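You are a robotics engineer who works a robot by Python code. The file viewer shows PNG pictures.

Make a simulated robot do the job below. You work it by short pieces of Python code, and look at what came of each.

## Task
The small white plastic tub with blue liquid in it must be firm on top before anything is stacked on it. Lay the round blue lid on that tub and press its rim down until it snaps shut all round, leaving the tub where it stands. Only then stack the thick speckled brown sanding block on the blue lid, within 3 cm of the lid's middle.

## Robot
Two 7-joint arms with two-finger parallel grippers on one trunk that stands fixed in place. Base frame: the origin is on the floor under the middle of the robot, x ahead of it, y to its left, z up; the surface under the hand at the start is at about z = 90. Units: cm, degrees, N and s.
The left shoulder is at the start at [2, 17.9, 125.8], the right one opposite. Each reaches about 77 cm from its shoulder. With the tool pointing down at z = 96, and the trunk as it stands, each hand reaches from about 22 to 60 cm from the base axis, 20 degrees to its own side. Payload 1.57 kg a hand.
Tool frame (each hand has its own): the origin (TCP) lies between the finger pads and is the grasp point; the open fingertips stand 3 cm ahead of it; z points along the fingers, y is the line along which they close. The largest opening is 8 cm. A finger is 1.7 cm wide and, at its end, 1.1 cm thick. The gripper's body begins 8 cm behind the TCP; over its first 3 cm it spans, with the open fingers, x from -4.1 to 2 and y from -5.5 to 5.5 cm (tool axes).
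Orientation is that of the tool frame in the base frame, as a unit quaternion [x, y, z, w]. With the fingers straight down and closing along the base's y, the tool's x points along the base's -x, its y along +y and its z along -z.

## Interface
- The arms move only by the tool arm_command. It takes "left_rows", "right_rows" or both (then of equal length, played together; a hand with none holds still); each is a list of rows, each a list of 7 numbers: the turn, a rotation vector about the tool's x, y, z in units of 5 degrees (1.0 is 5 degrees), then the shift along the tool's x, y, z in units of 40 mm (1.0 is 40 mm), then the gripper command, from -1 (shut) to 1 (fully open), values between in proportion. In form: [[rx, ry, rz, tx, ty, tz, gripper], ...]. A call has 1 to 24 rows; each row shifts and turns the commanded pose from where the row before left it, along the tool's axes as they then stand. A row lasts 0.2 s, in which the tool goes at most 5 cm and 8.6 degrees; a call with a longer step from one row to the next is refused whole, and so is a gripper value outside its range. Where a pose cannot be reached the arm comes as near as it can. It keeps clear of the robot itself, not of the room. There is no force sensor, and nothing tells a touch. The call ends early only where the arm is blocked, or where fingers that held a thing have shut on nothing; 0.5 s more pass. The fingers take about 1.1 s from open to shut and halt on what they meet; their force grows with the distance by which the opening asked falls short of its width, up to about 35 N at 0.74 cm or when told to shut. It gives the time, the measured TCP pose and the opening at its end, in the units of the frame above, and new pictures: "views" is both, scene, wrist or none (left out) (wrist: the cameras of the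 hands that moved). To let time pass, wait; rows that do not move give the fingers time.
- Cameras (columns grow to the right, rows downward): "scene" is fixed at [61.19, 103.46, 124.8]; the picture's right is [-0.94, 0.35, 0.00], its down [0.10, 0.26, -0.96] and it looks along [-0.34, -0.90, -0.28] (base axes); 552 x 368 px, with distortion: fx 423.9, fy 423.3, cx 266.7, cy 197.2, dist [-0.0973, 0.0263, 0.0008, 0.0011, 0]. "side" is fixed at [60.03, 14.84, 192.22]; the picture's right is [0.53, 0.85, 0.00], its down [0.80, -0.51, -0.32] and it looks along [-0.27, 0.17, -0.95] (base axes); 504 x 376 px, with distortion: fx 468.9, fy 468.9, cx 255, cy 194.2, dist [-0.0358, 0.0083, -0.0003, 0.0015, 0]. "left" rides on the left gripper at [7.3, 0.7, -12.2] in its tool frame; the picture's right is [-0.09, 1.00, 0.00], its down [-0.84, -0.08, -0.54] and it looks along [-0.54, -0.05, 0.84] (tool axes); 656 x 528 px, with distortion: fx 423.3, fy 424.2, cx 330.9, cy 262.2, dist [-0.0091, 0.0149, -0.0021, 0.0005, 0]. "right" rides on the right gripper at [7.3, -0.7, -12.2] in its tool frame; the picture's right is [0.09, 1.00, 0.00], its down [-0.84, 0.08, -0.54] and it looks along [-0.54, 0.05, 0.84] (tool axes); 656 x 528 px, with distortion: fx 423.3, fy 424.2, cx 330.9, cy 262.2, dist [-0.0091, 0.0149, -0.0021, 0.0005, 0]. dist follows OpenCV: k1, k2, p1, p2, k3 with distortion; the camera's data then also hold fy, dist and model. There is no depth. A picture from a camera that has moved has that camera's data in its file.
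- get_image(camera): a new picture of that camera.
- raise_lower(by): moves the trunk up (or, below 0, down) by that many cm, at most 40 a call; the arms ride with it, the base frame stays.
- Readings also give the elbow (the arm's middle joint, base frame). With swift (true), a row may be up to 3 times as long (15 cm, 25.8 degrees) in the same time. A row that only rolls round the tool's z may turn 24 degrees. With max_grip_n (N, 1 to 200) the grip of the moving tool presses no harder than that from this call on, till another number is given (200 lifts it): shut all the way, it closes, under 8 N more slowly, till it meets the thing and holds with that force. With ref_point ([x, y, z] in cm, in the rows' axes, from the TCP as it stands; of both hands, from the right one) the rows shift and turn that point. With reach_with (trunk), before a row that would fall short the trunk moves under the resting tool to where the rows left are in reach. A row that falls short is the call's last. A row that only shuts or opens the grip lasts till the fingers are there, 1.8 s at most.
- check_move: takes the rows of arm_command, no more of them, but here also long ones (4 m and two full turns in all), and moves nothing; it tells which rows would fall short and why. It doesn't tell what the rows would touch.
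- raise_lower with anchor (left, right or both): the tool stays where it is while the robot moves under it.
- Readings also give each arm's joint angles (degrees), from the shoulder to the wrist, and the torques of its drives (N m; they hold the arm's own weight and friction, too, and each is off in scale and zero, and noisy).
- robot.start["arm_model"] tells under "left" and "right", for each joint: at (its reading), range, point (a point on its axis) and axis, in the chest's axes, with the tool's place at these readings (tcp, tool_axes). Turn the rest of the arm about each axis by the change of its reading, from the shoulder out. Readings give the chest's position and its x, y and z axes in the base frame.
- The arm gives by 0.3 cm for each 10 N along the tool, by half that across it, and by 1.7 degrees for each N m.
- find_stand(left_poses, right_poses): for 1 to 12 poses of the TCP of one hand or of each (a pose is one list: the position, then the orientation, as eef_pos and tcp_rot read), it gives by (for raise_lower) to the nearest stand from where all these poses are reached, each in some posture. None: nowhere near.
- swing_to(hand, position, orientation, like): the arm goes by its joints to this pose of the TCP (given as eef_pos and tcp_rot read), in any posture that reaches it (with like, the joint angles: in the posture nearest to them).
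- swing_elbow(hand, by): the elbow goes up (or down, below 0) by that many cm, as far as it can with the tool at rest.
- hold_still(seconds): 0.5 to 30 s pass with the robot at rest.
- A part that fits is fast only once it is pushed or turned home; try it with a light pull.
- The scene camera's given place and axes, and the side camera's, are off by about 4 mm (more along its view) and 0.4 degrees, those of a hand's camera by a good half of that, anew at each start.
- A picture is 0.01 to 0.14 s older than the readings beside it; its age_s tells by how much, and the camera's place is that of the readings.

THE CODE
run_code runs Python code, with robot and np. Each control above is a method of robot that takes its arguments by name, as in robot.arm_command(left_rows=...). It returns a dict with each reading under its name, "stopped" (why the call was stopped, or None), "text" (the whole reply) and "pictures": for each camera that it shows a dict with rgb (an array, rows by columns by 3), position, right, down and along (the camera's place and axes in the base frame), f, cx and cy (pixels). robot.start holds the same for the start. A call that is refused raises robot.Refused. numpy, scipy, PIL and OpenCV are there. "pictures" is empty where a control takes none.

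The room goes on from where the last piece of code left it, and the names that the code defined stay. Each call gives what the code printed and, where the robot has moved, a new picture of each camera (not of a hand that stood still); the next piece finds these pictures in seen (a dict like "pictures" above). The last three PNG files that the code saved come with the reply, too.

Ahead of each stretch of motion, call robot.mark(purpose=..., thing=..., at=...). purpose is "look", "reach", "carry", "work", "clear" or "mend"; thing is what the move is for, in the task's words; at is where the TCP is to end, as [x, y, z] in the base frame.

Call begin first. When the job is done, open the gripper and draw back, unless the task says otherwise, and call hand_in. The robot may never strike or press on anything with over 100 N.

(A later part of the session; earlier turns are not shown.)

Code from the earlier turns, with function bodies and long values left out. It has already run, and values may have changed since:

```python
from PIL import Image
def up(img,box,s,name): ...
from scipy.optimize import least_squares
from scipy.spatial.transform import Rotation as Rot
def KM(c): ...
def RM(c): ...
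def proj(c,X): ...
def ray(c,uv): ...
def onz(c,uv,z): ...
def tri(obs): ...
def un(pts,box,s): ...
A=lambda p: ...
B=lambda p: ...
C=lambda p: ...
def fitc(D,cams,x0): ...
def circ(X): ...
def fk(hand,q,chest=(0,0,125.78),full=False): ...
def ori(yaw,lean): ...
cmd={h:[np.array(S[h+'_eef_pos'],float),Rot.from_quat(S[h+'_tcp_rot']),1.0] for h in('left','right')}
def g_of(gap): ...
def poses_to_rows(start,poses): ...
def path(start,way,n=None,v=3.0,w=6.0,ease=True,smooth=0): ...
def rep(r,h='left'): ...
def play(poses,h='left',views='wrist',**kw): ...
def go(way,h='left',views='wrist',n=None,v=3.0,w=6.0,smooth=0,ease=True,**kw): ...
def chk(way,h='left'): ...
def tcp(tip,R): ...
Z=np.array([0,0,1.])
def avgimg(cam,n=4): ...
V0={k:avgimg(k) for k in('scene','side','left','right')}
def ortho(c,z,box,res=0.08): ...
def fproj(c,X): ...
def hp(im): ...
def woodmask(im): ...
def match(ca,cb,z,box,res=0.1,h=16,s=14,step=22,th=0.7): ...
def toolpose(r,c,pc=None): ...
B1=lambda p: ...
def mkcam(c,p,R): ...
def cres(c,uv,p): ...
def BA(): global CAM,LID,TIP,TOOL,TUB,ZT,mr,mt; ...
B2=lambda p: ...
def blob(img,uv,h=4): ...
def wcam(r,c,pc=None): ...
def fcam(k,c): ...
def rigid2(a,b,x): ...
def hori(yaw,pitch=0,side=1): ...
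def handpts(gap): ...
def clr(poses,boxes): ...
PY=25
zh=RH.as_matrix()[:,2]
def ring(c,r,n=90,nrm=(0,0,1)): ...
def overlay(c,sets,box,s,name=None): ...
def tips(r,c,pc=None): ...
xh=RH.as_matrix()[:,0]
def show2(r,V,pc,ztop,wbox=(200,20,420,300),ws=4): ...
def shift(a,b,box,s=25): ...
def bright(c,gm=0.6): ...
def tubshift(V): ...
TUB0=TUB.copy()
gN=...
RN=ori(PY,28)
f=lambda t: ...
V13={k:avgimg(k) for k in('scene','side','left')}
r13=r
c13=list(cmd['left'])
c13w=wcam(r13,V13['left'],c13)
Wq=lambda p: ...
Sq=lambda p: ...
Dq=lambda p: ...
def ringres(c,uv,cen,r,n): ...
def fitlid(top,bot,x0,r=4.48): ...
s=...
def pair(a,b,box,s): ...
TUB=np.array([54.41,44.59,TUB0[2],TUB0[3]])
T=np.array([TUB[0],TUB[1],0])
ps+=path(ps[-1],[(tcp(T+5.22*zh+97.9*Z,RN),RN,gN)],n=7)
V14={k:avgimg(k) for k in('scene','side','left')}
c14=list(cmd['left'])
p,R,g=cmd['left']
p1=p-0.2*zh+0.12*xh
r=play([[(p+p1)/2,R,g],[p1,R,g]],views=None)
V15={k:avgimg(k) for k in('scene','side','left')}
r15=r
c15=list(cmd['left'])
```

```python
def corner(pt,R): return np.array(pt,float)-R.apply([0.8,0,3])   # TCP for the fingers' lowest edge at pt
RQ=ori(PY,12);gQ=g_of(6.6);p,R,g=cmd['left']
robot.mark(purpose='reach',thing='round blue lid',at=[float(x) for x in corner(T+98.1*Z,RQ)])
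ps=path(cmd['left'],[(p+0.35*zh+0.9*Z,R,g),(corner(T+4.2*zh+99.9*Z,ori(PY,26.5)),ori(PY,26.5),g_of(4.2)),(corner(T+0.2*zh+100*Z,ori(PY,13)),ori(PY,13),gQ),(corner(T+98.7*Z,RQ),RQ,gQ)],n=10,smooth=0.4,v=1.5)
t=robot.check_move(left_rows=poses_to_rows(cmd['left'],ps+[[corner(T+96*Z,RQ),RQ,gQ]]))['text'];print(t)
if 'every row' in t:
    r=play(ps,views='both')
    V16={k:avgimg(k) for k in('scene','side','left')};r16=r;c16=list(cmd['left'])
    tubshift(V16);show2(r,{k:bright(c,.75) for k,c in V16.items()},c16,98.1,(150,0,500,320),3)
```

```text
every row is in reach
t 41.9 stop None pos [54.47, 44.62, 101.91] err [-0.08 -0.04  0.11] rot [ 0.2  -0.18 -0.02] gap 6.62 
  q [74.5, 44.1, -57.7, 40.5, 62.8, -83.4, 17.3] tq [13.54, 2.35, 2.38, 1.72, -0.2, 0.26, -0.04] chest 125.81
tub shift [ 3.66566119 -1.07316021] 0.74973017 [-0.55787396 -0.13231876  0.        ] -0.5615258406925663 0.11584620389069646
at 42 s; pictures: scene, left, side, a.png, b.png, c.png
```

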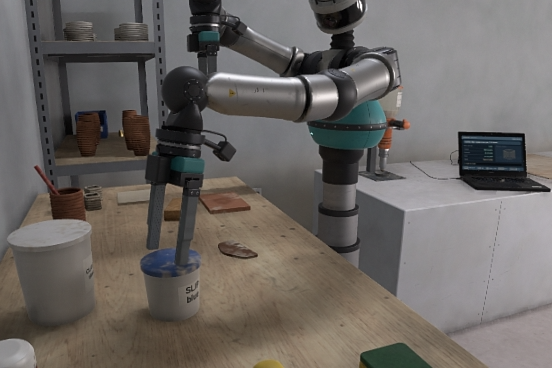

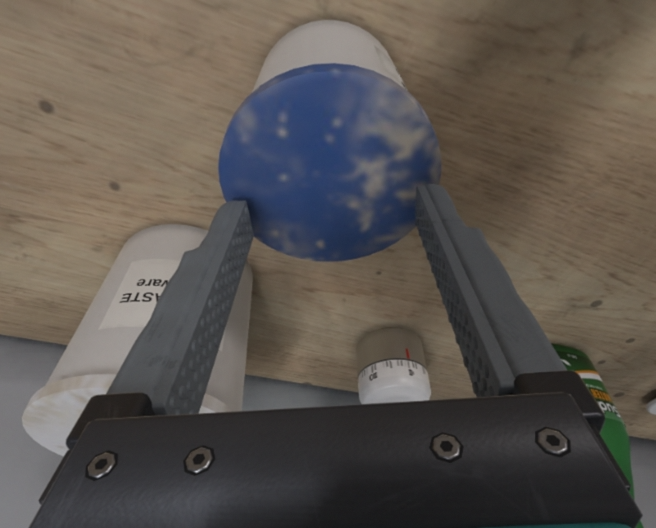

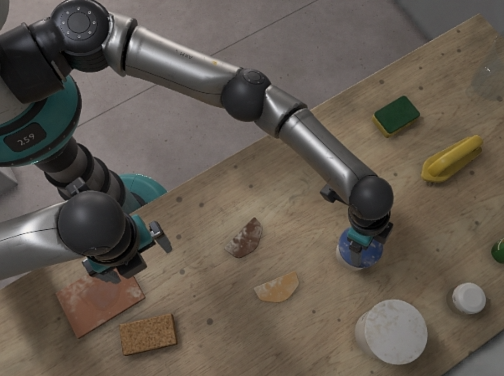

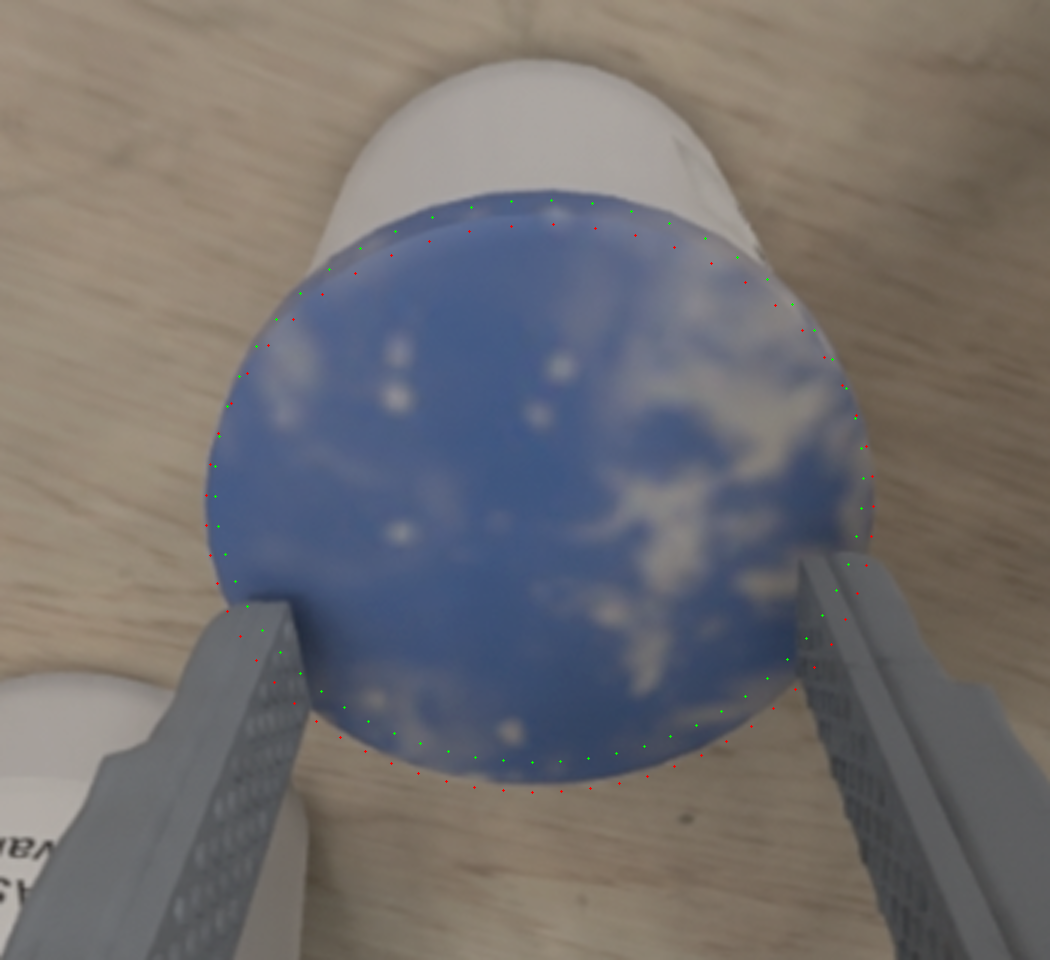

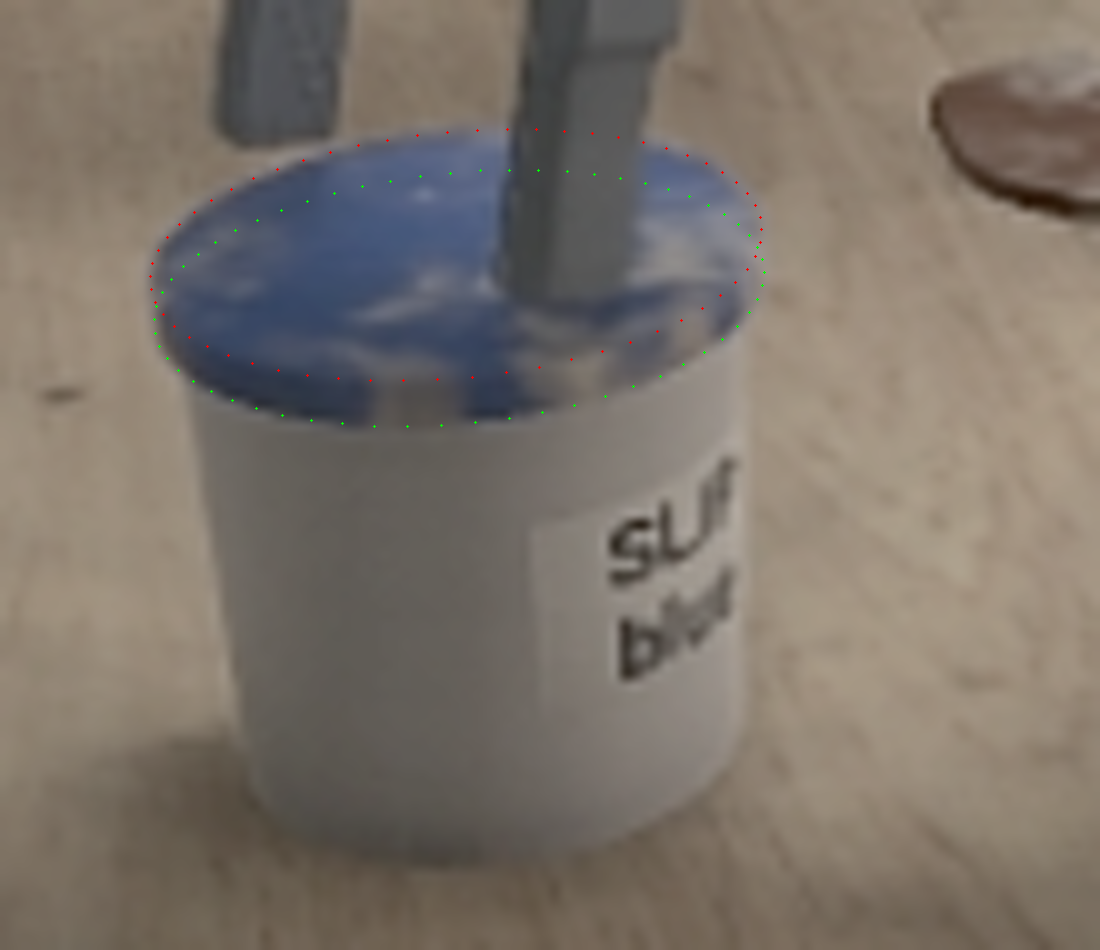

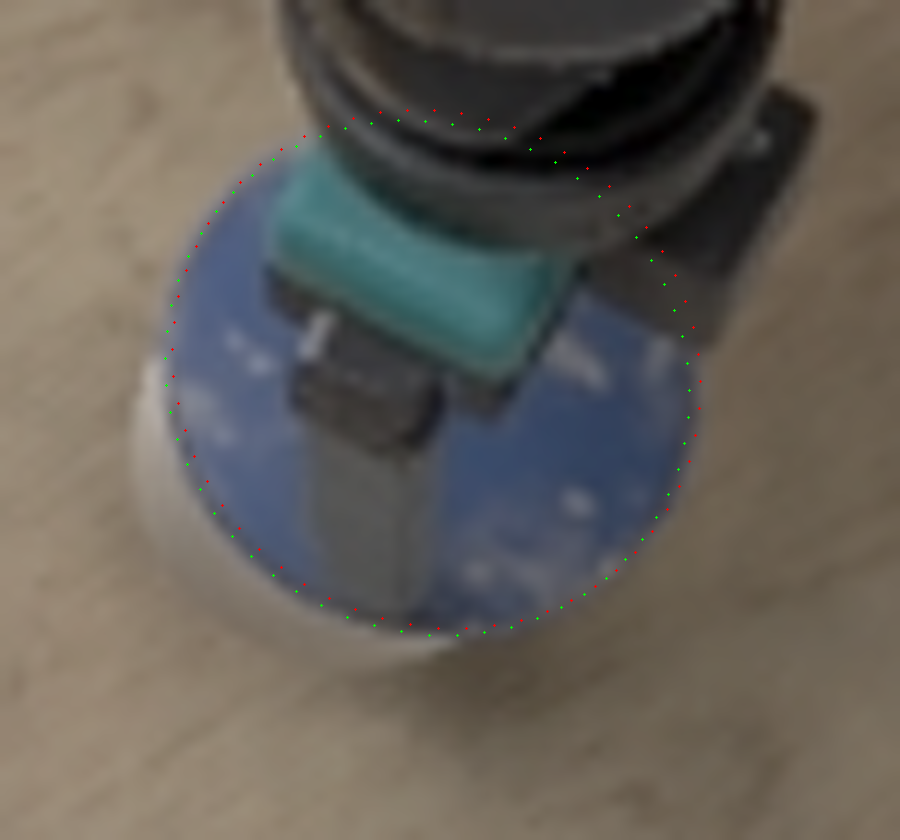

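```python
def force(r,r0):
    P,O,pts,axs=fk('left',r['left_joint angles'],np.array(r['chest position']),True);tip=P+3*O[:,2]+.8*O[:,0]
    J=np.array([np.cross(a,tip-b)/100 for a,b in zip(axs,pts)]);dt=np.array(r['left_joint torques'])-r0['left_joint torques']
    return np.linalg.lstsq(J,dt,rcond=None)[0].round(1)
robot.mark(purpose='work',thing='round blue lid',at=[float(x) for x in corner(T+97.5*Z,RQ)])
r=go([(corner(T+98.1*Z,RQ),RQ,gQ),(corner(T+96.8*Z+0.1*zh,RQ),RQ,gQ)],n=8,ease=False,views='both')
V17={k:avgimg(k,2) for k in('scene','side','left')};r17=r
print('force',force(r,r16),'edge z',(np.array(r['left_eef_pos'])+Rot.from_quat(r['left_tcp_rot']).apply([.8,0,3]))-T)
tubshift(V17);show2(r,{k:bright(c,.75) for k,c in V17.items()},None,98.1,(150,0,500,320),3)
```

```text
t 43.8 stop None pos [54.53, 44.75, 101.36] err [-0.11  0.05  1.46] rot [ 0.11 -0.32  0.08] gap 6.62 
  q [74.4, 42.7, -57.4, 37.3, 62.4, -82.0, 15.8] tq [3.74, -0.78, -0.98, -0.46, 0.44, 0.61, -0.07] chest 125.69
force [  5.3  -0.1 -21.9] edge z [-6.49625244e-03  9.84291110e-02  9.82583540e+01]
tub shift [ 3.59076497 -1.05522461] 0.7351139 [-0.54665177 -0.13076154  0.        ] -0.5506969731903711 0.11251481929597126
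at 44 s; pictures: scene, left, side, a.png, b.png, c.png
```

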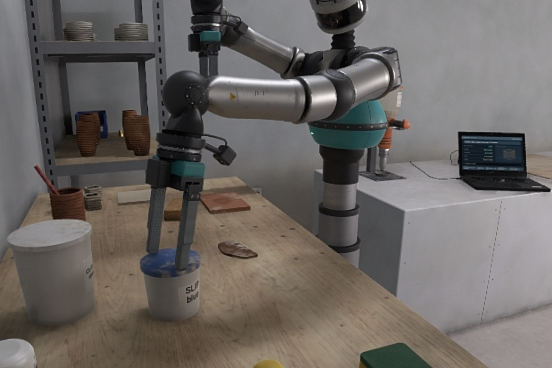

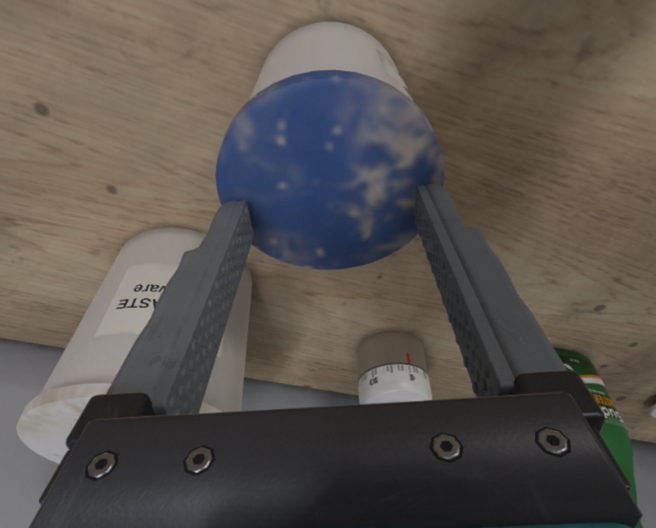

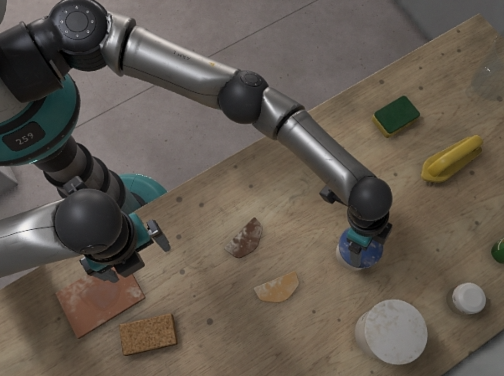

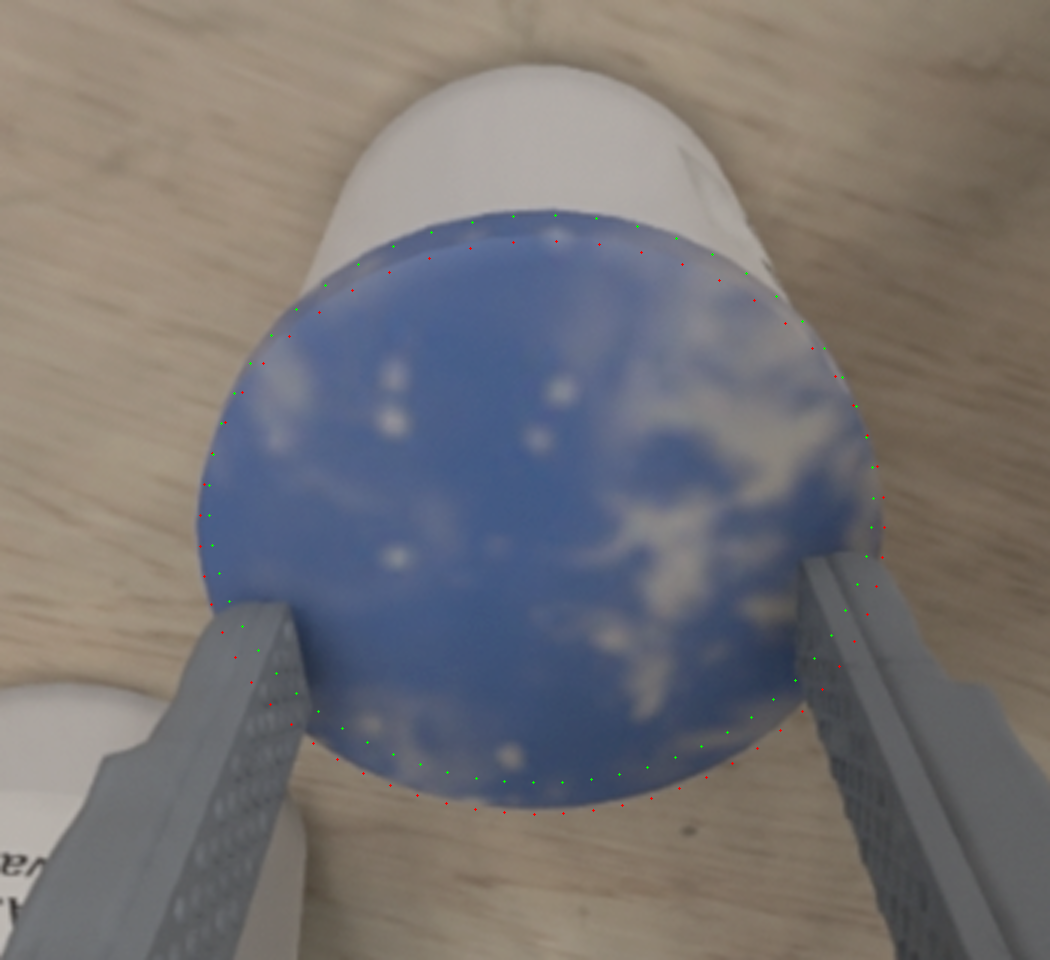

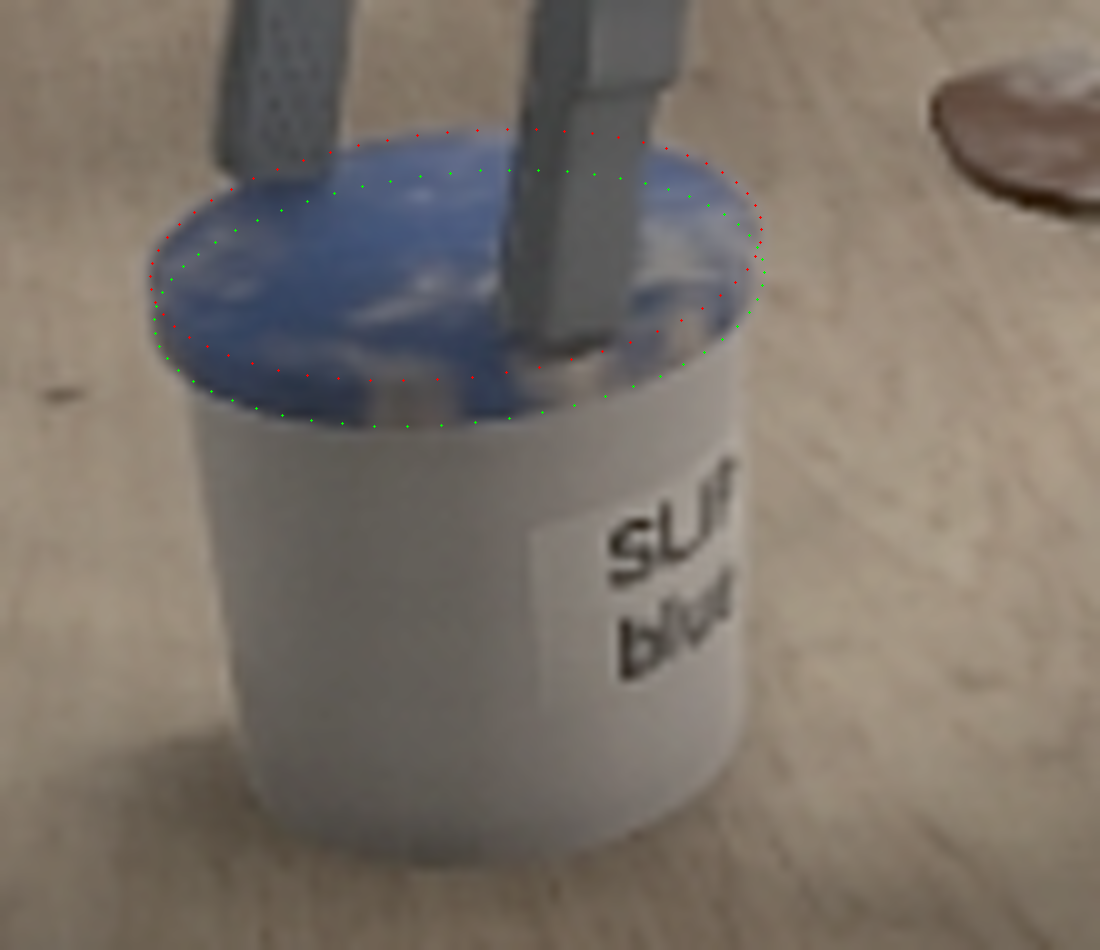

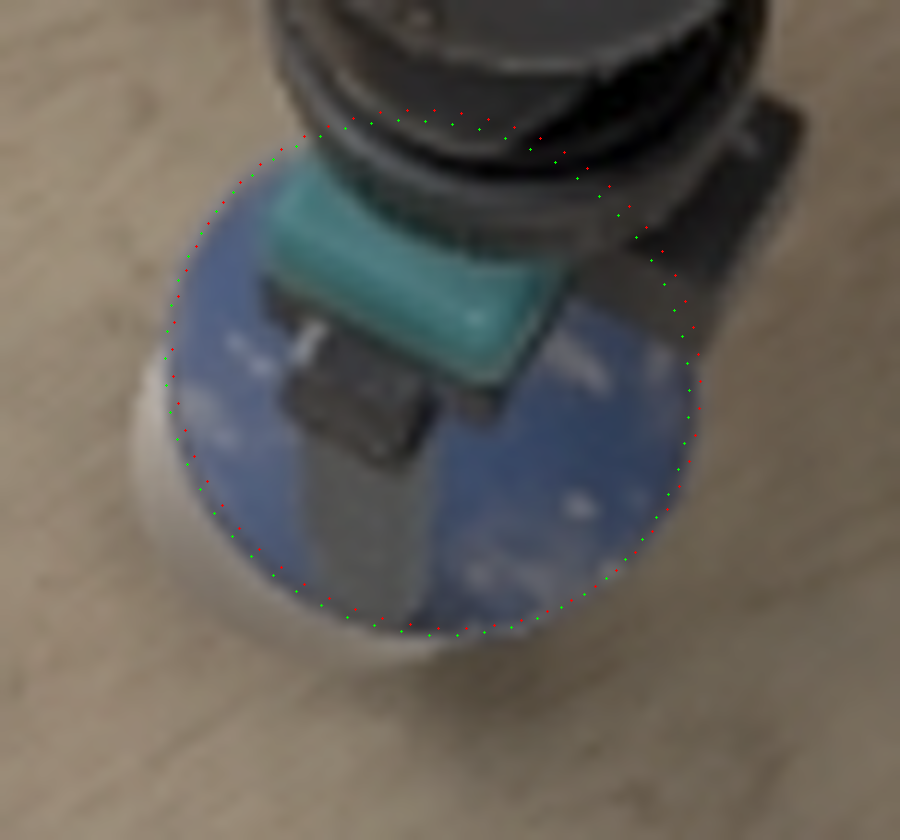

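```python
def info(r,r0):
    P,O,pts,axs=fk('left',r['left_joint angles'],np.array(r['chest position']),True);tip=P+3*O[:,2]+.8*O[:,0]
    J=np.array([np.cross(a,tip-b)/100 for a,b in zip(axs,pts)]);dt=np.array(r['left_joint torques'])-r0['left_joint torques']
    print('meas-fk',(np.array(r['left_eef_pos'])-P).round(2),'per joint',(dt/J[:,2])[:4].round(1),'F',force(r,r0))
info(r16,r15);info(r17,r16)
def lidshift(Va,Vb):
    print('lid shift px',[shift(Va['scene']['rgb'],Vb['scene']['rgb'],b,7)[0].round(2).tolist() for b in((138,258,156,280),(152,268,176,282),(186,258,204,276))])
lidshift(V16,V17)
```

```text
meas-fk [ 0.07 -0.01  0.01] per joint [  1.2 -17.9  -3.6   1.7] F [ 0.2 -1.6  0.4]
meas-fk [0.12 0.11 0.36] per joint [-18.6 -43.4 -20.2 -16.8] F [  5.3  -0.1 -21.9]
lid shift px [[-0.33, 0.18], [-0.4, 0.12], [-0.16, -0.03]]
at 44 s; pictures: none, as the robot has not moved
```

```python
r=go([(corner(T+95.3*Z+0.15*zh,RQ),RQ,gQ)],n=6,ease=False,views='both')
V18={k:avgimg(k,2) for k in('scene','side','left')};r18=r
info(r,r16);print('edge z',(np.array(r['left_eef_pos'])+Rot.from_quat(r['left_tcp_rot']).apply([.8,0,3]))-T);lidshift(V16,V18)
tubshift(V18);show2(r,{k:bright(c,.75) for k,c in V18.items()},None,98.1,(150,0,500,320),3)
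```

```text
t 45.7 stop stopped in row 6 (left hand): the arm was blocked; the commanded pose is now the measured one pos [55.04, 44.86, 101.49] err [0.35 0.14 3.09] rot [ 0.48 -0.95  0.11] gap 6.63 
  q [74.7, 42.2, -56.9, 36.5, 61.7, -81.5, 15.4] tq [9.54, 1.93, 1.02, 1.11, 0.17, -0.44, -0.02] chest 125.72
clock: 45.7
left_eef_pos: [55.04, 44.86, 101.49]
left_tcp_rot: [-0.216, 0.97, 0.025, 0.111]
left_finger_gap: 6.63
left_joint angles: [74.7, 42.2, -56.9, 36.5, 61.7, -81.5, 15.4]
left_joint torques: [9.54, 1.93, 1.02, 1.11, 0.17, -0.44, -0.02]
left_elbow: [24.64, 35.72, 121.05]
right_eef_pos: [39.26, 7.29, 121.99]
right_tcp_rot: [0.0, 1.0, 0.001, 0.001]
right_finger_gap: 8.02
right_joint angles: [112.9, 3.6, -87.5, 73.6, -68.9, 99.9, -107.7]
right_joint torques: [12.17, 2.17, 4.19, -1.35, 0.03, -0.03, 0.02]
right_elbow: [28.8, -17.19, 137.49]
left joints allow a turn about the tool's z of: [190.0, -160.0]
trunk travel left (down, up): [-31.1, 25.9]
chest position: [-0.12, -0.09, 125.72]
chest axes: [[1.0, 0.0, 0.0013], [0.0, 1.0, 0.001], [-0.0013, -0.001, 1.0]]
stopped in row 6 (left hand): the arm was blocked; the commanded pose is now the measured one
meas-fk [0.11 0.11 0.24] per joint [-7.6 -5.9 -8.3 -4.5] F [-1.9 -1.1 -6.5]
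edge z [ 0.53762797  0.22858479 98.3868158 ]
lid shift px [[-2.23, 0.74], [-2.11, 0.54], [-1.93, 0.23]]
tub shift [ 1.79326414 -0.50767294] 0.6754299 [-0.27134032 -0.05962384  0.        ] -0.27111597021913386 0.06063582953178911
at 46 s; pictures: scene, left, side, a.png, b.png, c.png
```

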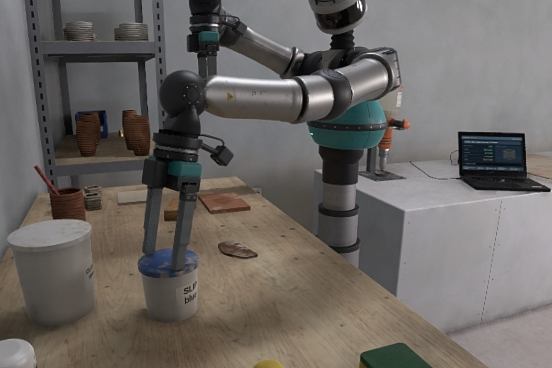

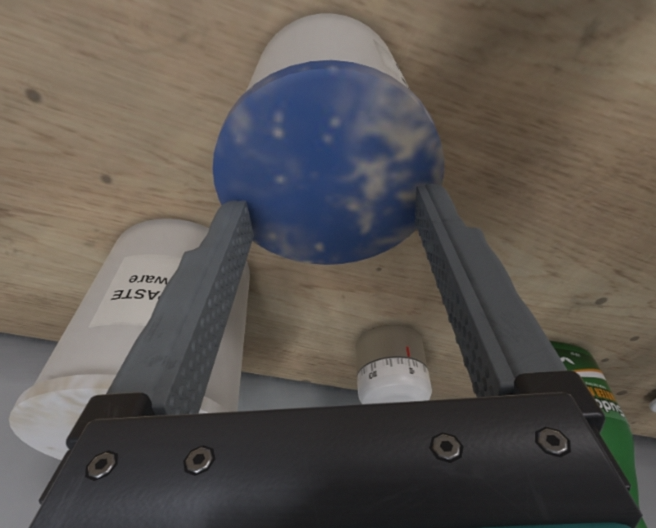

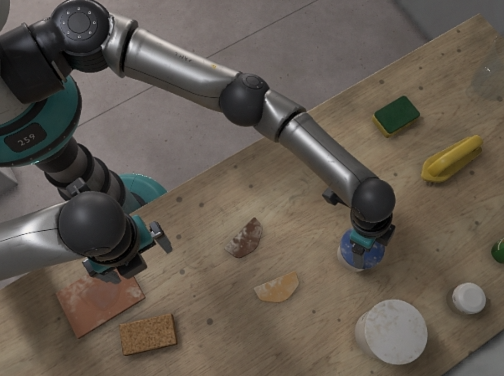

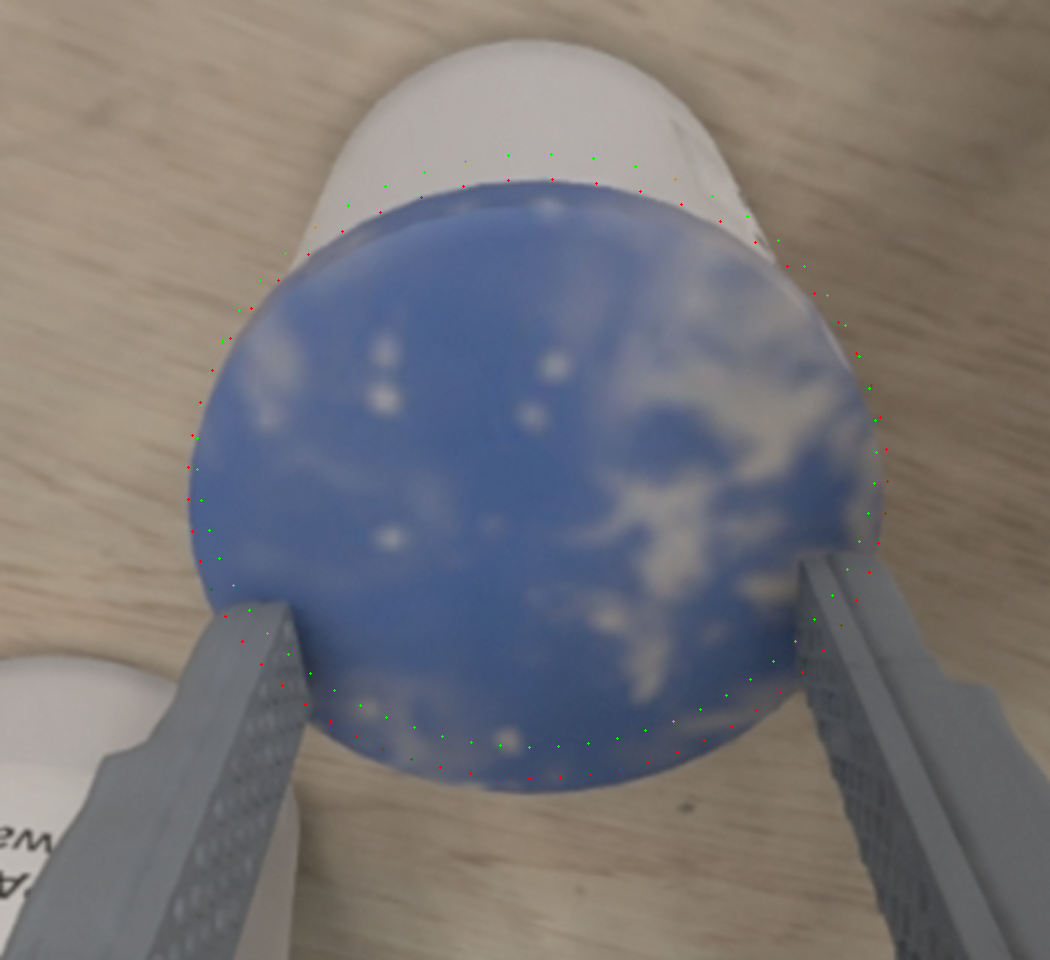

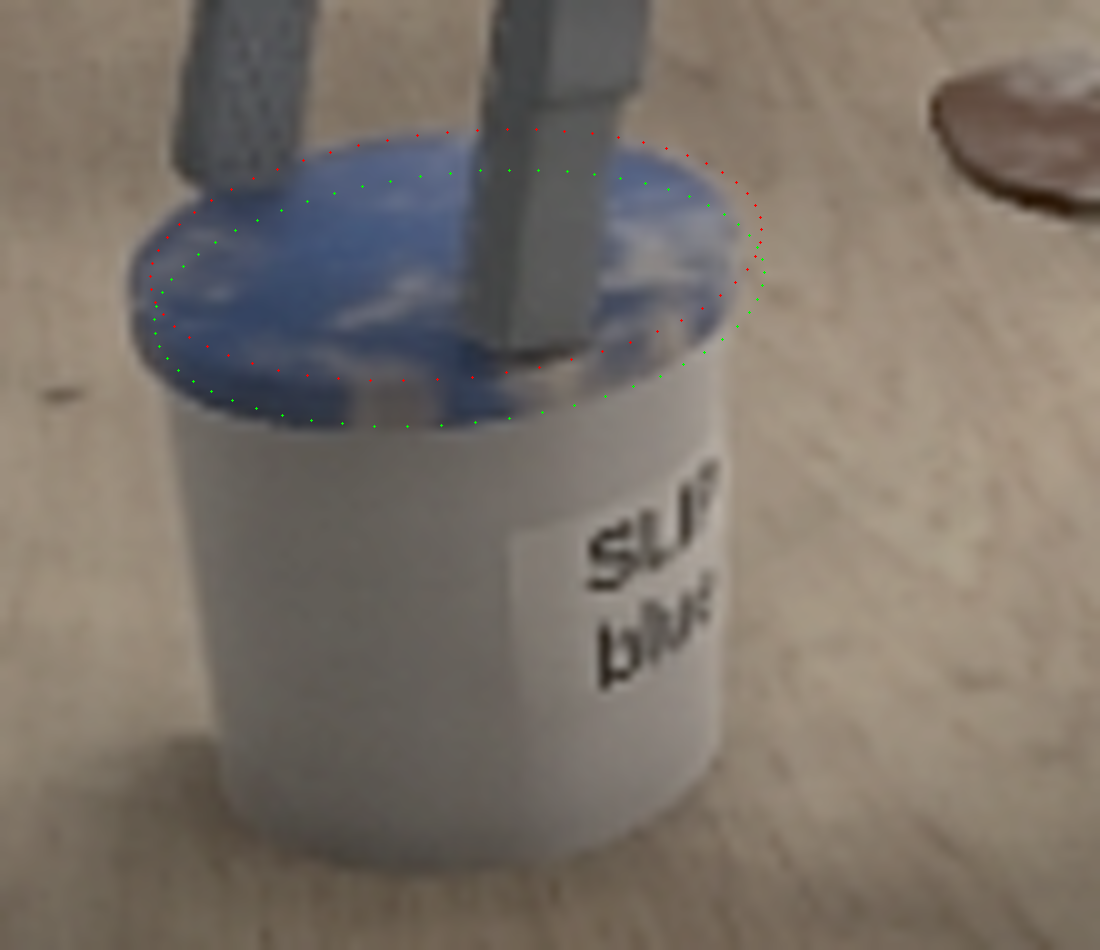

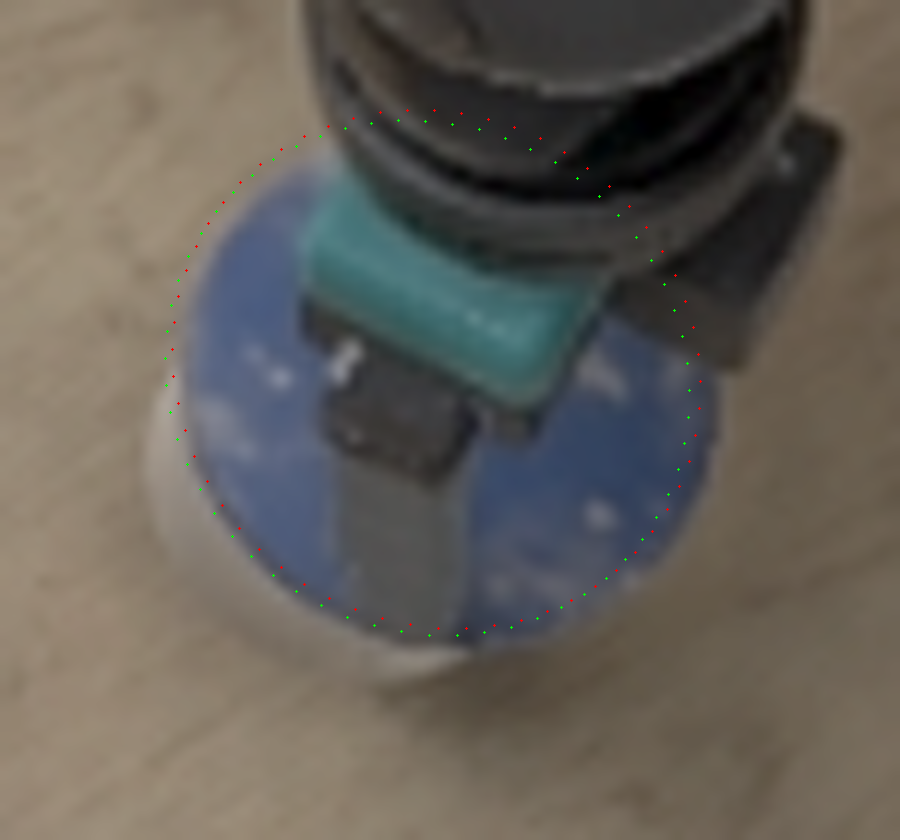

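```python
def resync(r,h='left',dz=0): cmd[h]=[np.array(r[h+'_eef_pos'],float)+dz*Z,Rot.from_quat(r[h+'_tcp_rot']),cmd[h][2]]
resync(r18,dz=-0.45)
T16=T.copy();dT16=np.array([-0.558,-0.132,0])
def settub(V):
    global T,TUB
    T=T16+tubshift(V)-dT16;TUB=np.array([T[0],T[1],TUB0[2],TUB0[3]]);print('T',T)
settub(V18)
RA=ori(PY,7);p,R,g=cmd['left']
robot.mark(purpose='reach',thing='rim of the blue lid',at=[float(x) for x in corner(T-3.7*zh+98.2*Z,RA)])
r=go([(p+1.7*Z,R,g),(corner(T-3.4*zh+99.8*Z,RA),RA,-1),(corner(T-3.7*zh+99.0*Z,RA),RA,-1)],n=9,smooth=.3,views='both')
V19={k:avgimg(k,3) for k in('scene','side','left')};r19=r
info(r,r16);lidshift(V16,V19);settub(V19);show2(r,{k:bright(c,.75) for k,c in V19.items()},None,98.1,(150,60,500,380),3)
```

```text
tub shift [ 1.79326414 -0.50767294] 0.6754299 [-0.27134032 -0.05962384  0.        ] -0.27111597021913386 0.06063582953178911
T [54.69665968 44.66237616  0.        ]
t 47.8 stop None pos [51.73, 43.16, 102.04] err [-0.   -0.12 -0.04] rot [-0.32  0.24  0.08] gap 0.01 
  q [71.9, 47.2, -55.3, 48.3, 64.5, -90.9, 20.8] tq [12.77, 3.46, 2.94, 1.86, -0.07, 0.1, -0.04] chest 125.88
meas-fk [-0.07 -0.   -0.04] per joint [-1.6 14.3  2.8  1.2] F [-1.6  0.5  0.3]
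lid shift px [[-1.91, 0.12], [-1.73, 0.09], [-1.55, 0.03]]
tub shift [ 2.16150932 -0.84717652] 0.77516854 [-0.34027069 -0.13986084  0.        ] -0.36749772375164613 0.017047640503167646
T [54.62772931 44.58213916  0.        ]
at 48 s; pictures: scene, left, side, a.png, b.png, c.png
```

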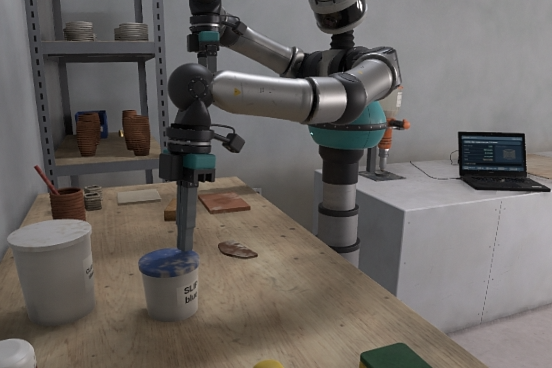

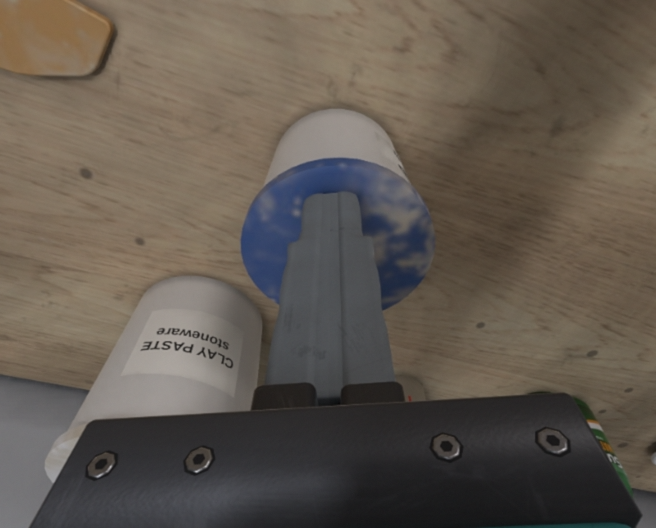

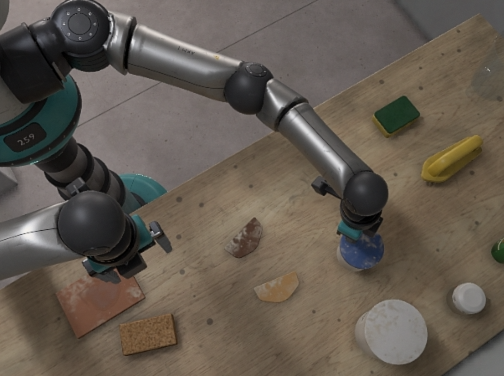

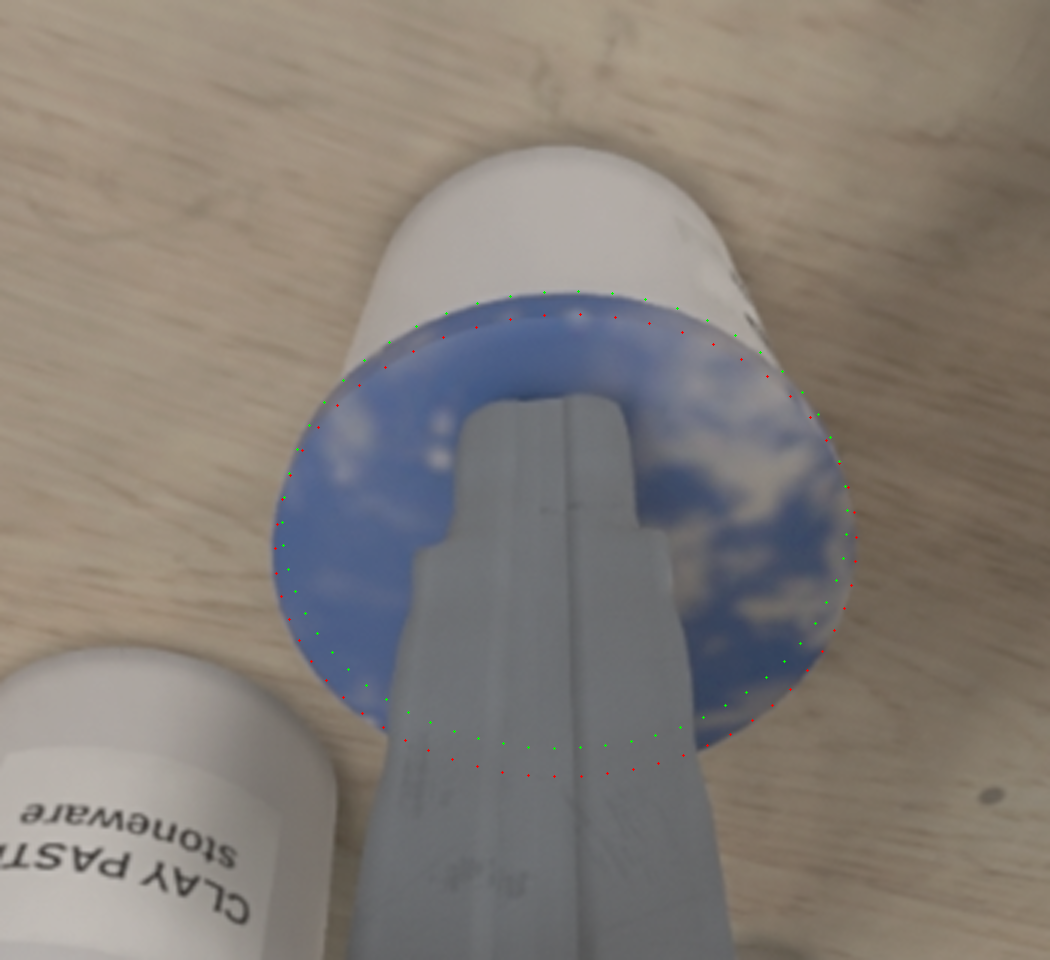

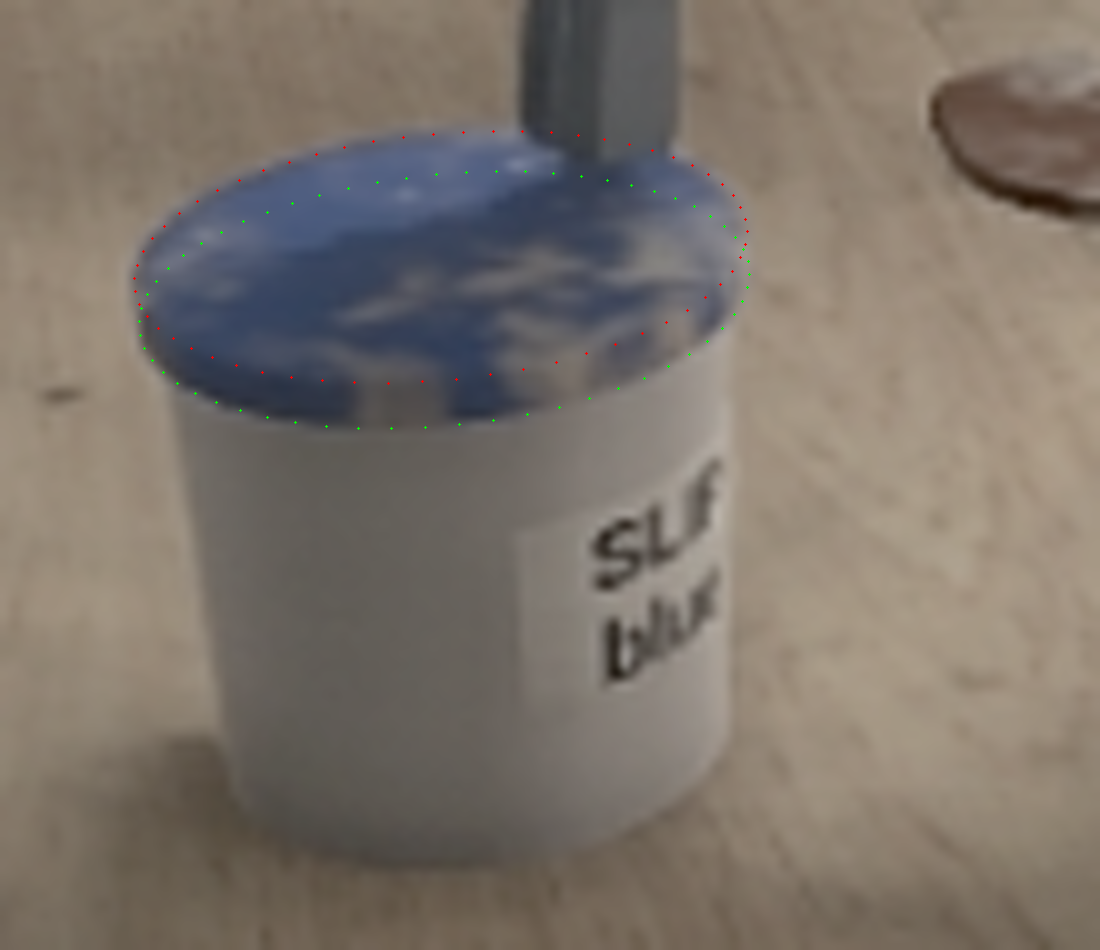

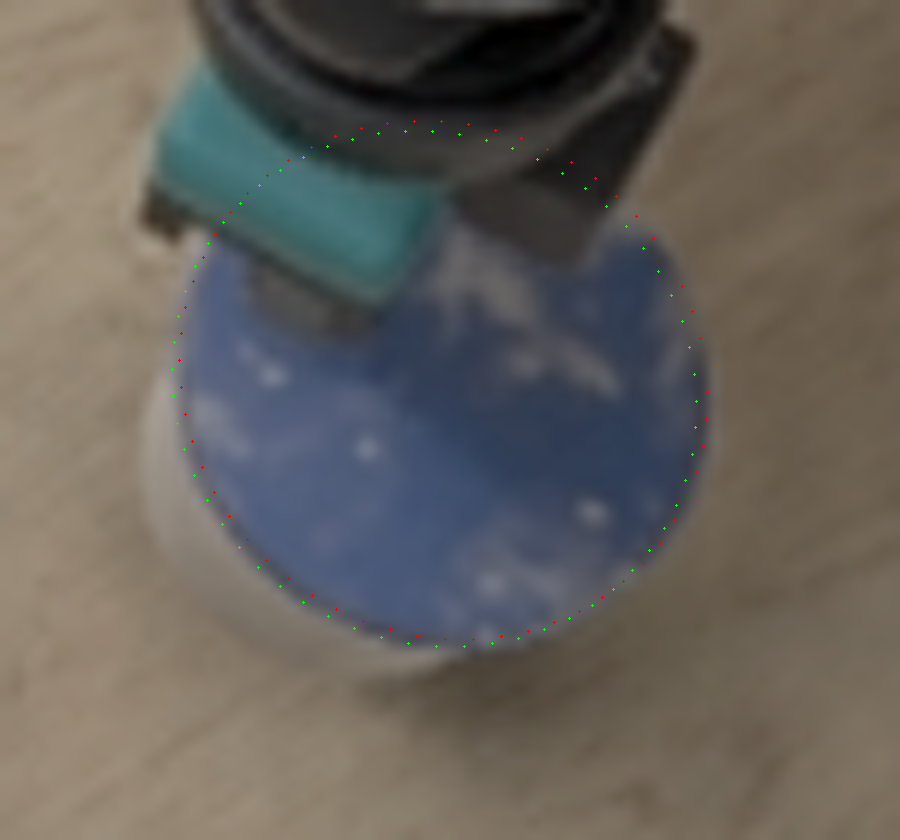

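```python
robot.mark(purpose='work',thing='rim of the blue lid',at=[float(x) for x in corner(T-3.6*zh+98.1*Z,RA)])
r=go([(corner(T-3.6*zh+98.2*Z,RA),RA,-1),(corner(T-3.75*zh+96.0*Z,RA),RA,-1)],n=8,ease=False,views='both')
V20={k:avgimg(k,2) for k in('scene','side','left')};r20=r
info(r,r19);print('edge',(np.array(r['left_eef_pos'])+Rot.from_quat(r['left_tcp_rot']).apply([.8,0,3]))-T);lidshift(V19,V20)
tubshift(V20);show2(r,{k:bright(c,.75) for k,c in V20.items()},None,98.1,(150,60,500,380),3)
```

```text
t 49.6 stop None pos [51.6, 43.14, 101.44] err [-0.02 -0.04  2.36] rot [ 0.1  -0.61  0.22] gap 0.01 
  q [70.5, 47.3, -54.7, 48.6, 64.0, -89.2, 21.1] tq [-5.69, -3.25, -3.91, -1.47, 1.58, 0.08, 0.01] chest 125.86
meas-fk [0.08 0.1  0.23] per joint [-37.3 -79.7 -33.8 -27.9] F [  3.7  -4.6 -39.2]
edge [-3.38233947 -1.61942105 98.36058078]
lid shift px [[0.16, -0.22], [0.21, -0.19], [0.03, -0.07]]
tub shift [ 2.15114275 -0.93116794] 0.7832393 [-0.34353131 -0.1646653   0.        ] -0.3809356612154393 -0.004054839721751918
at 50 s; pictures: scene, right, left, side, a.png, b.png, c.png
```

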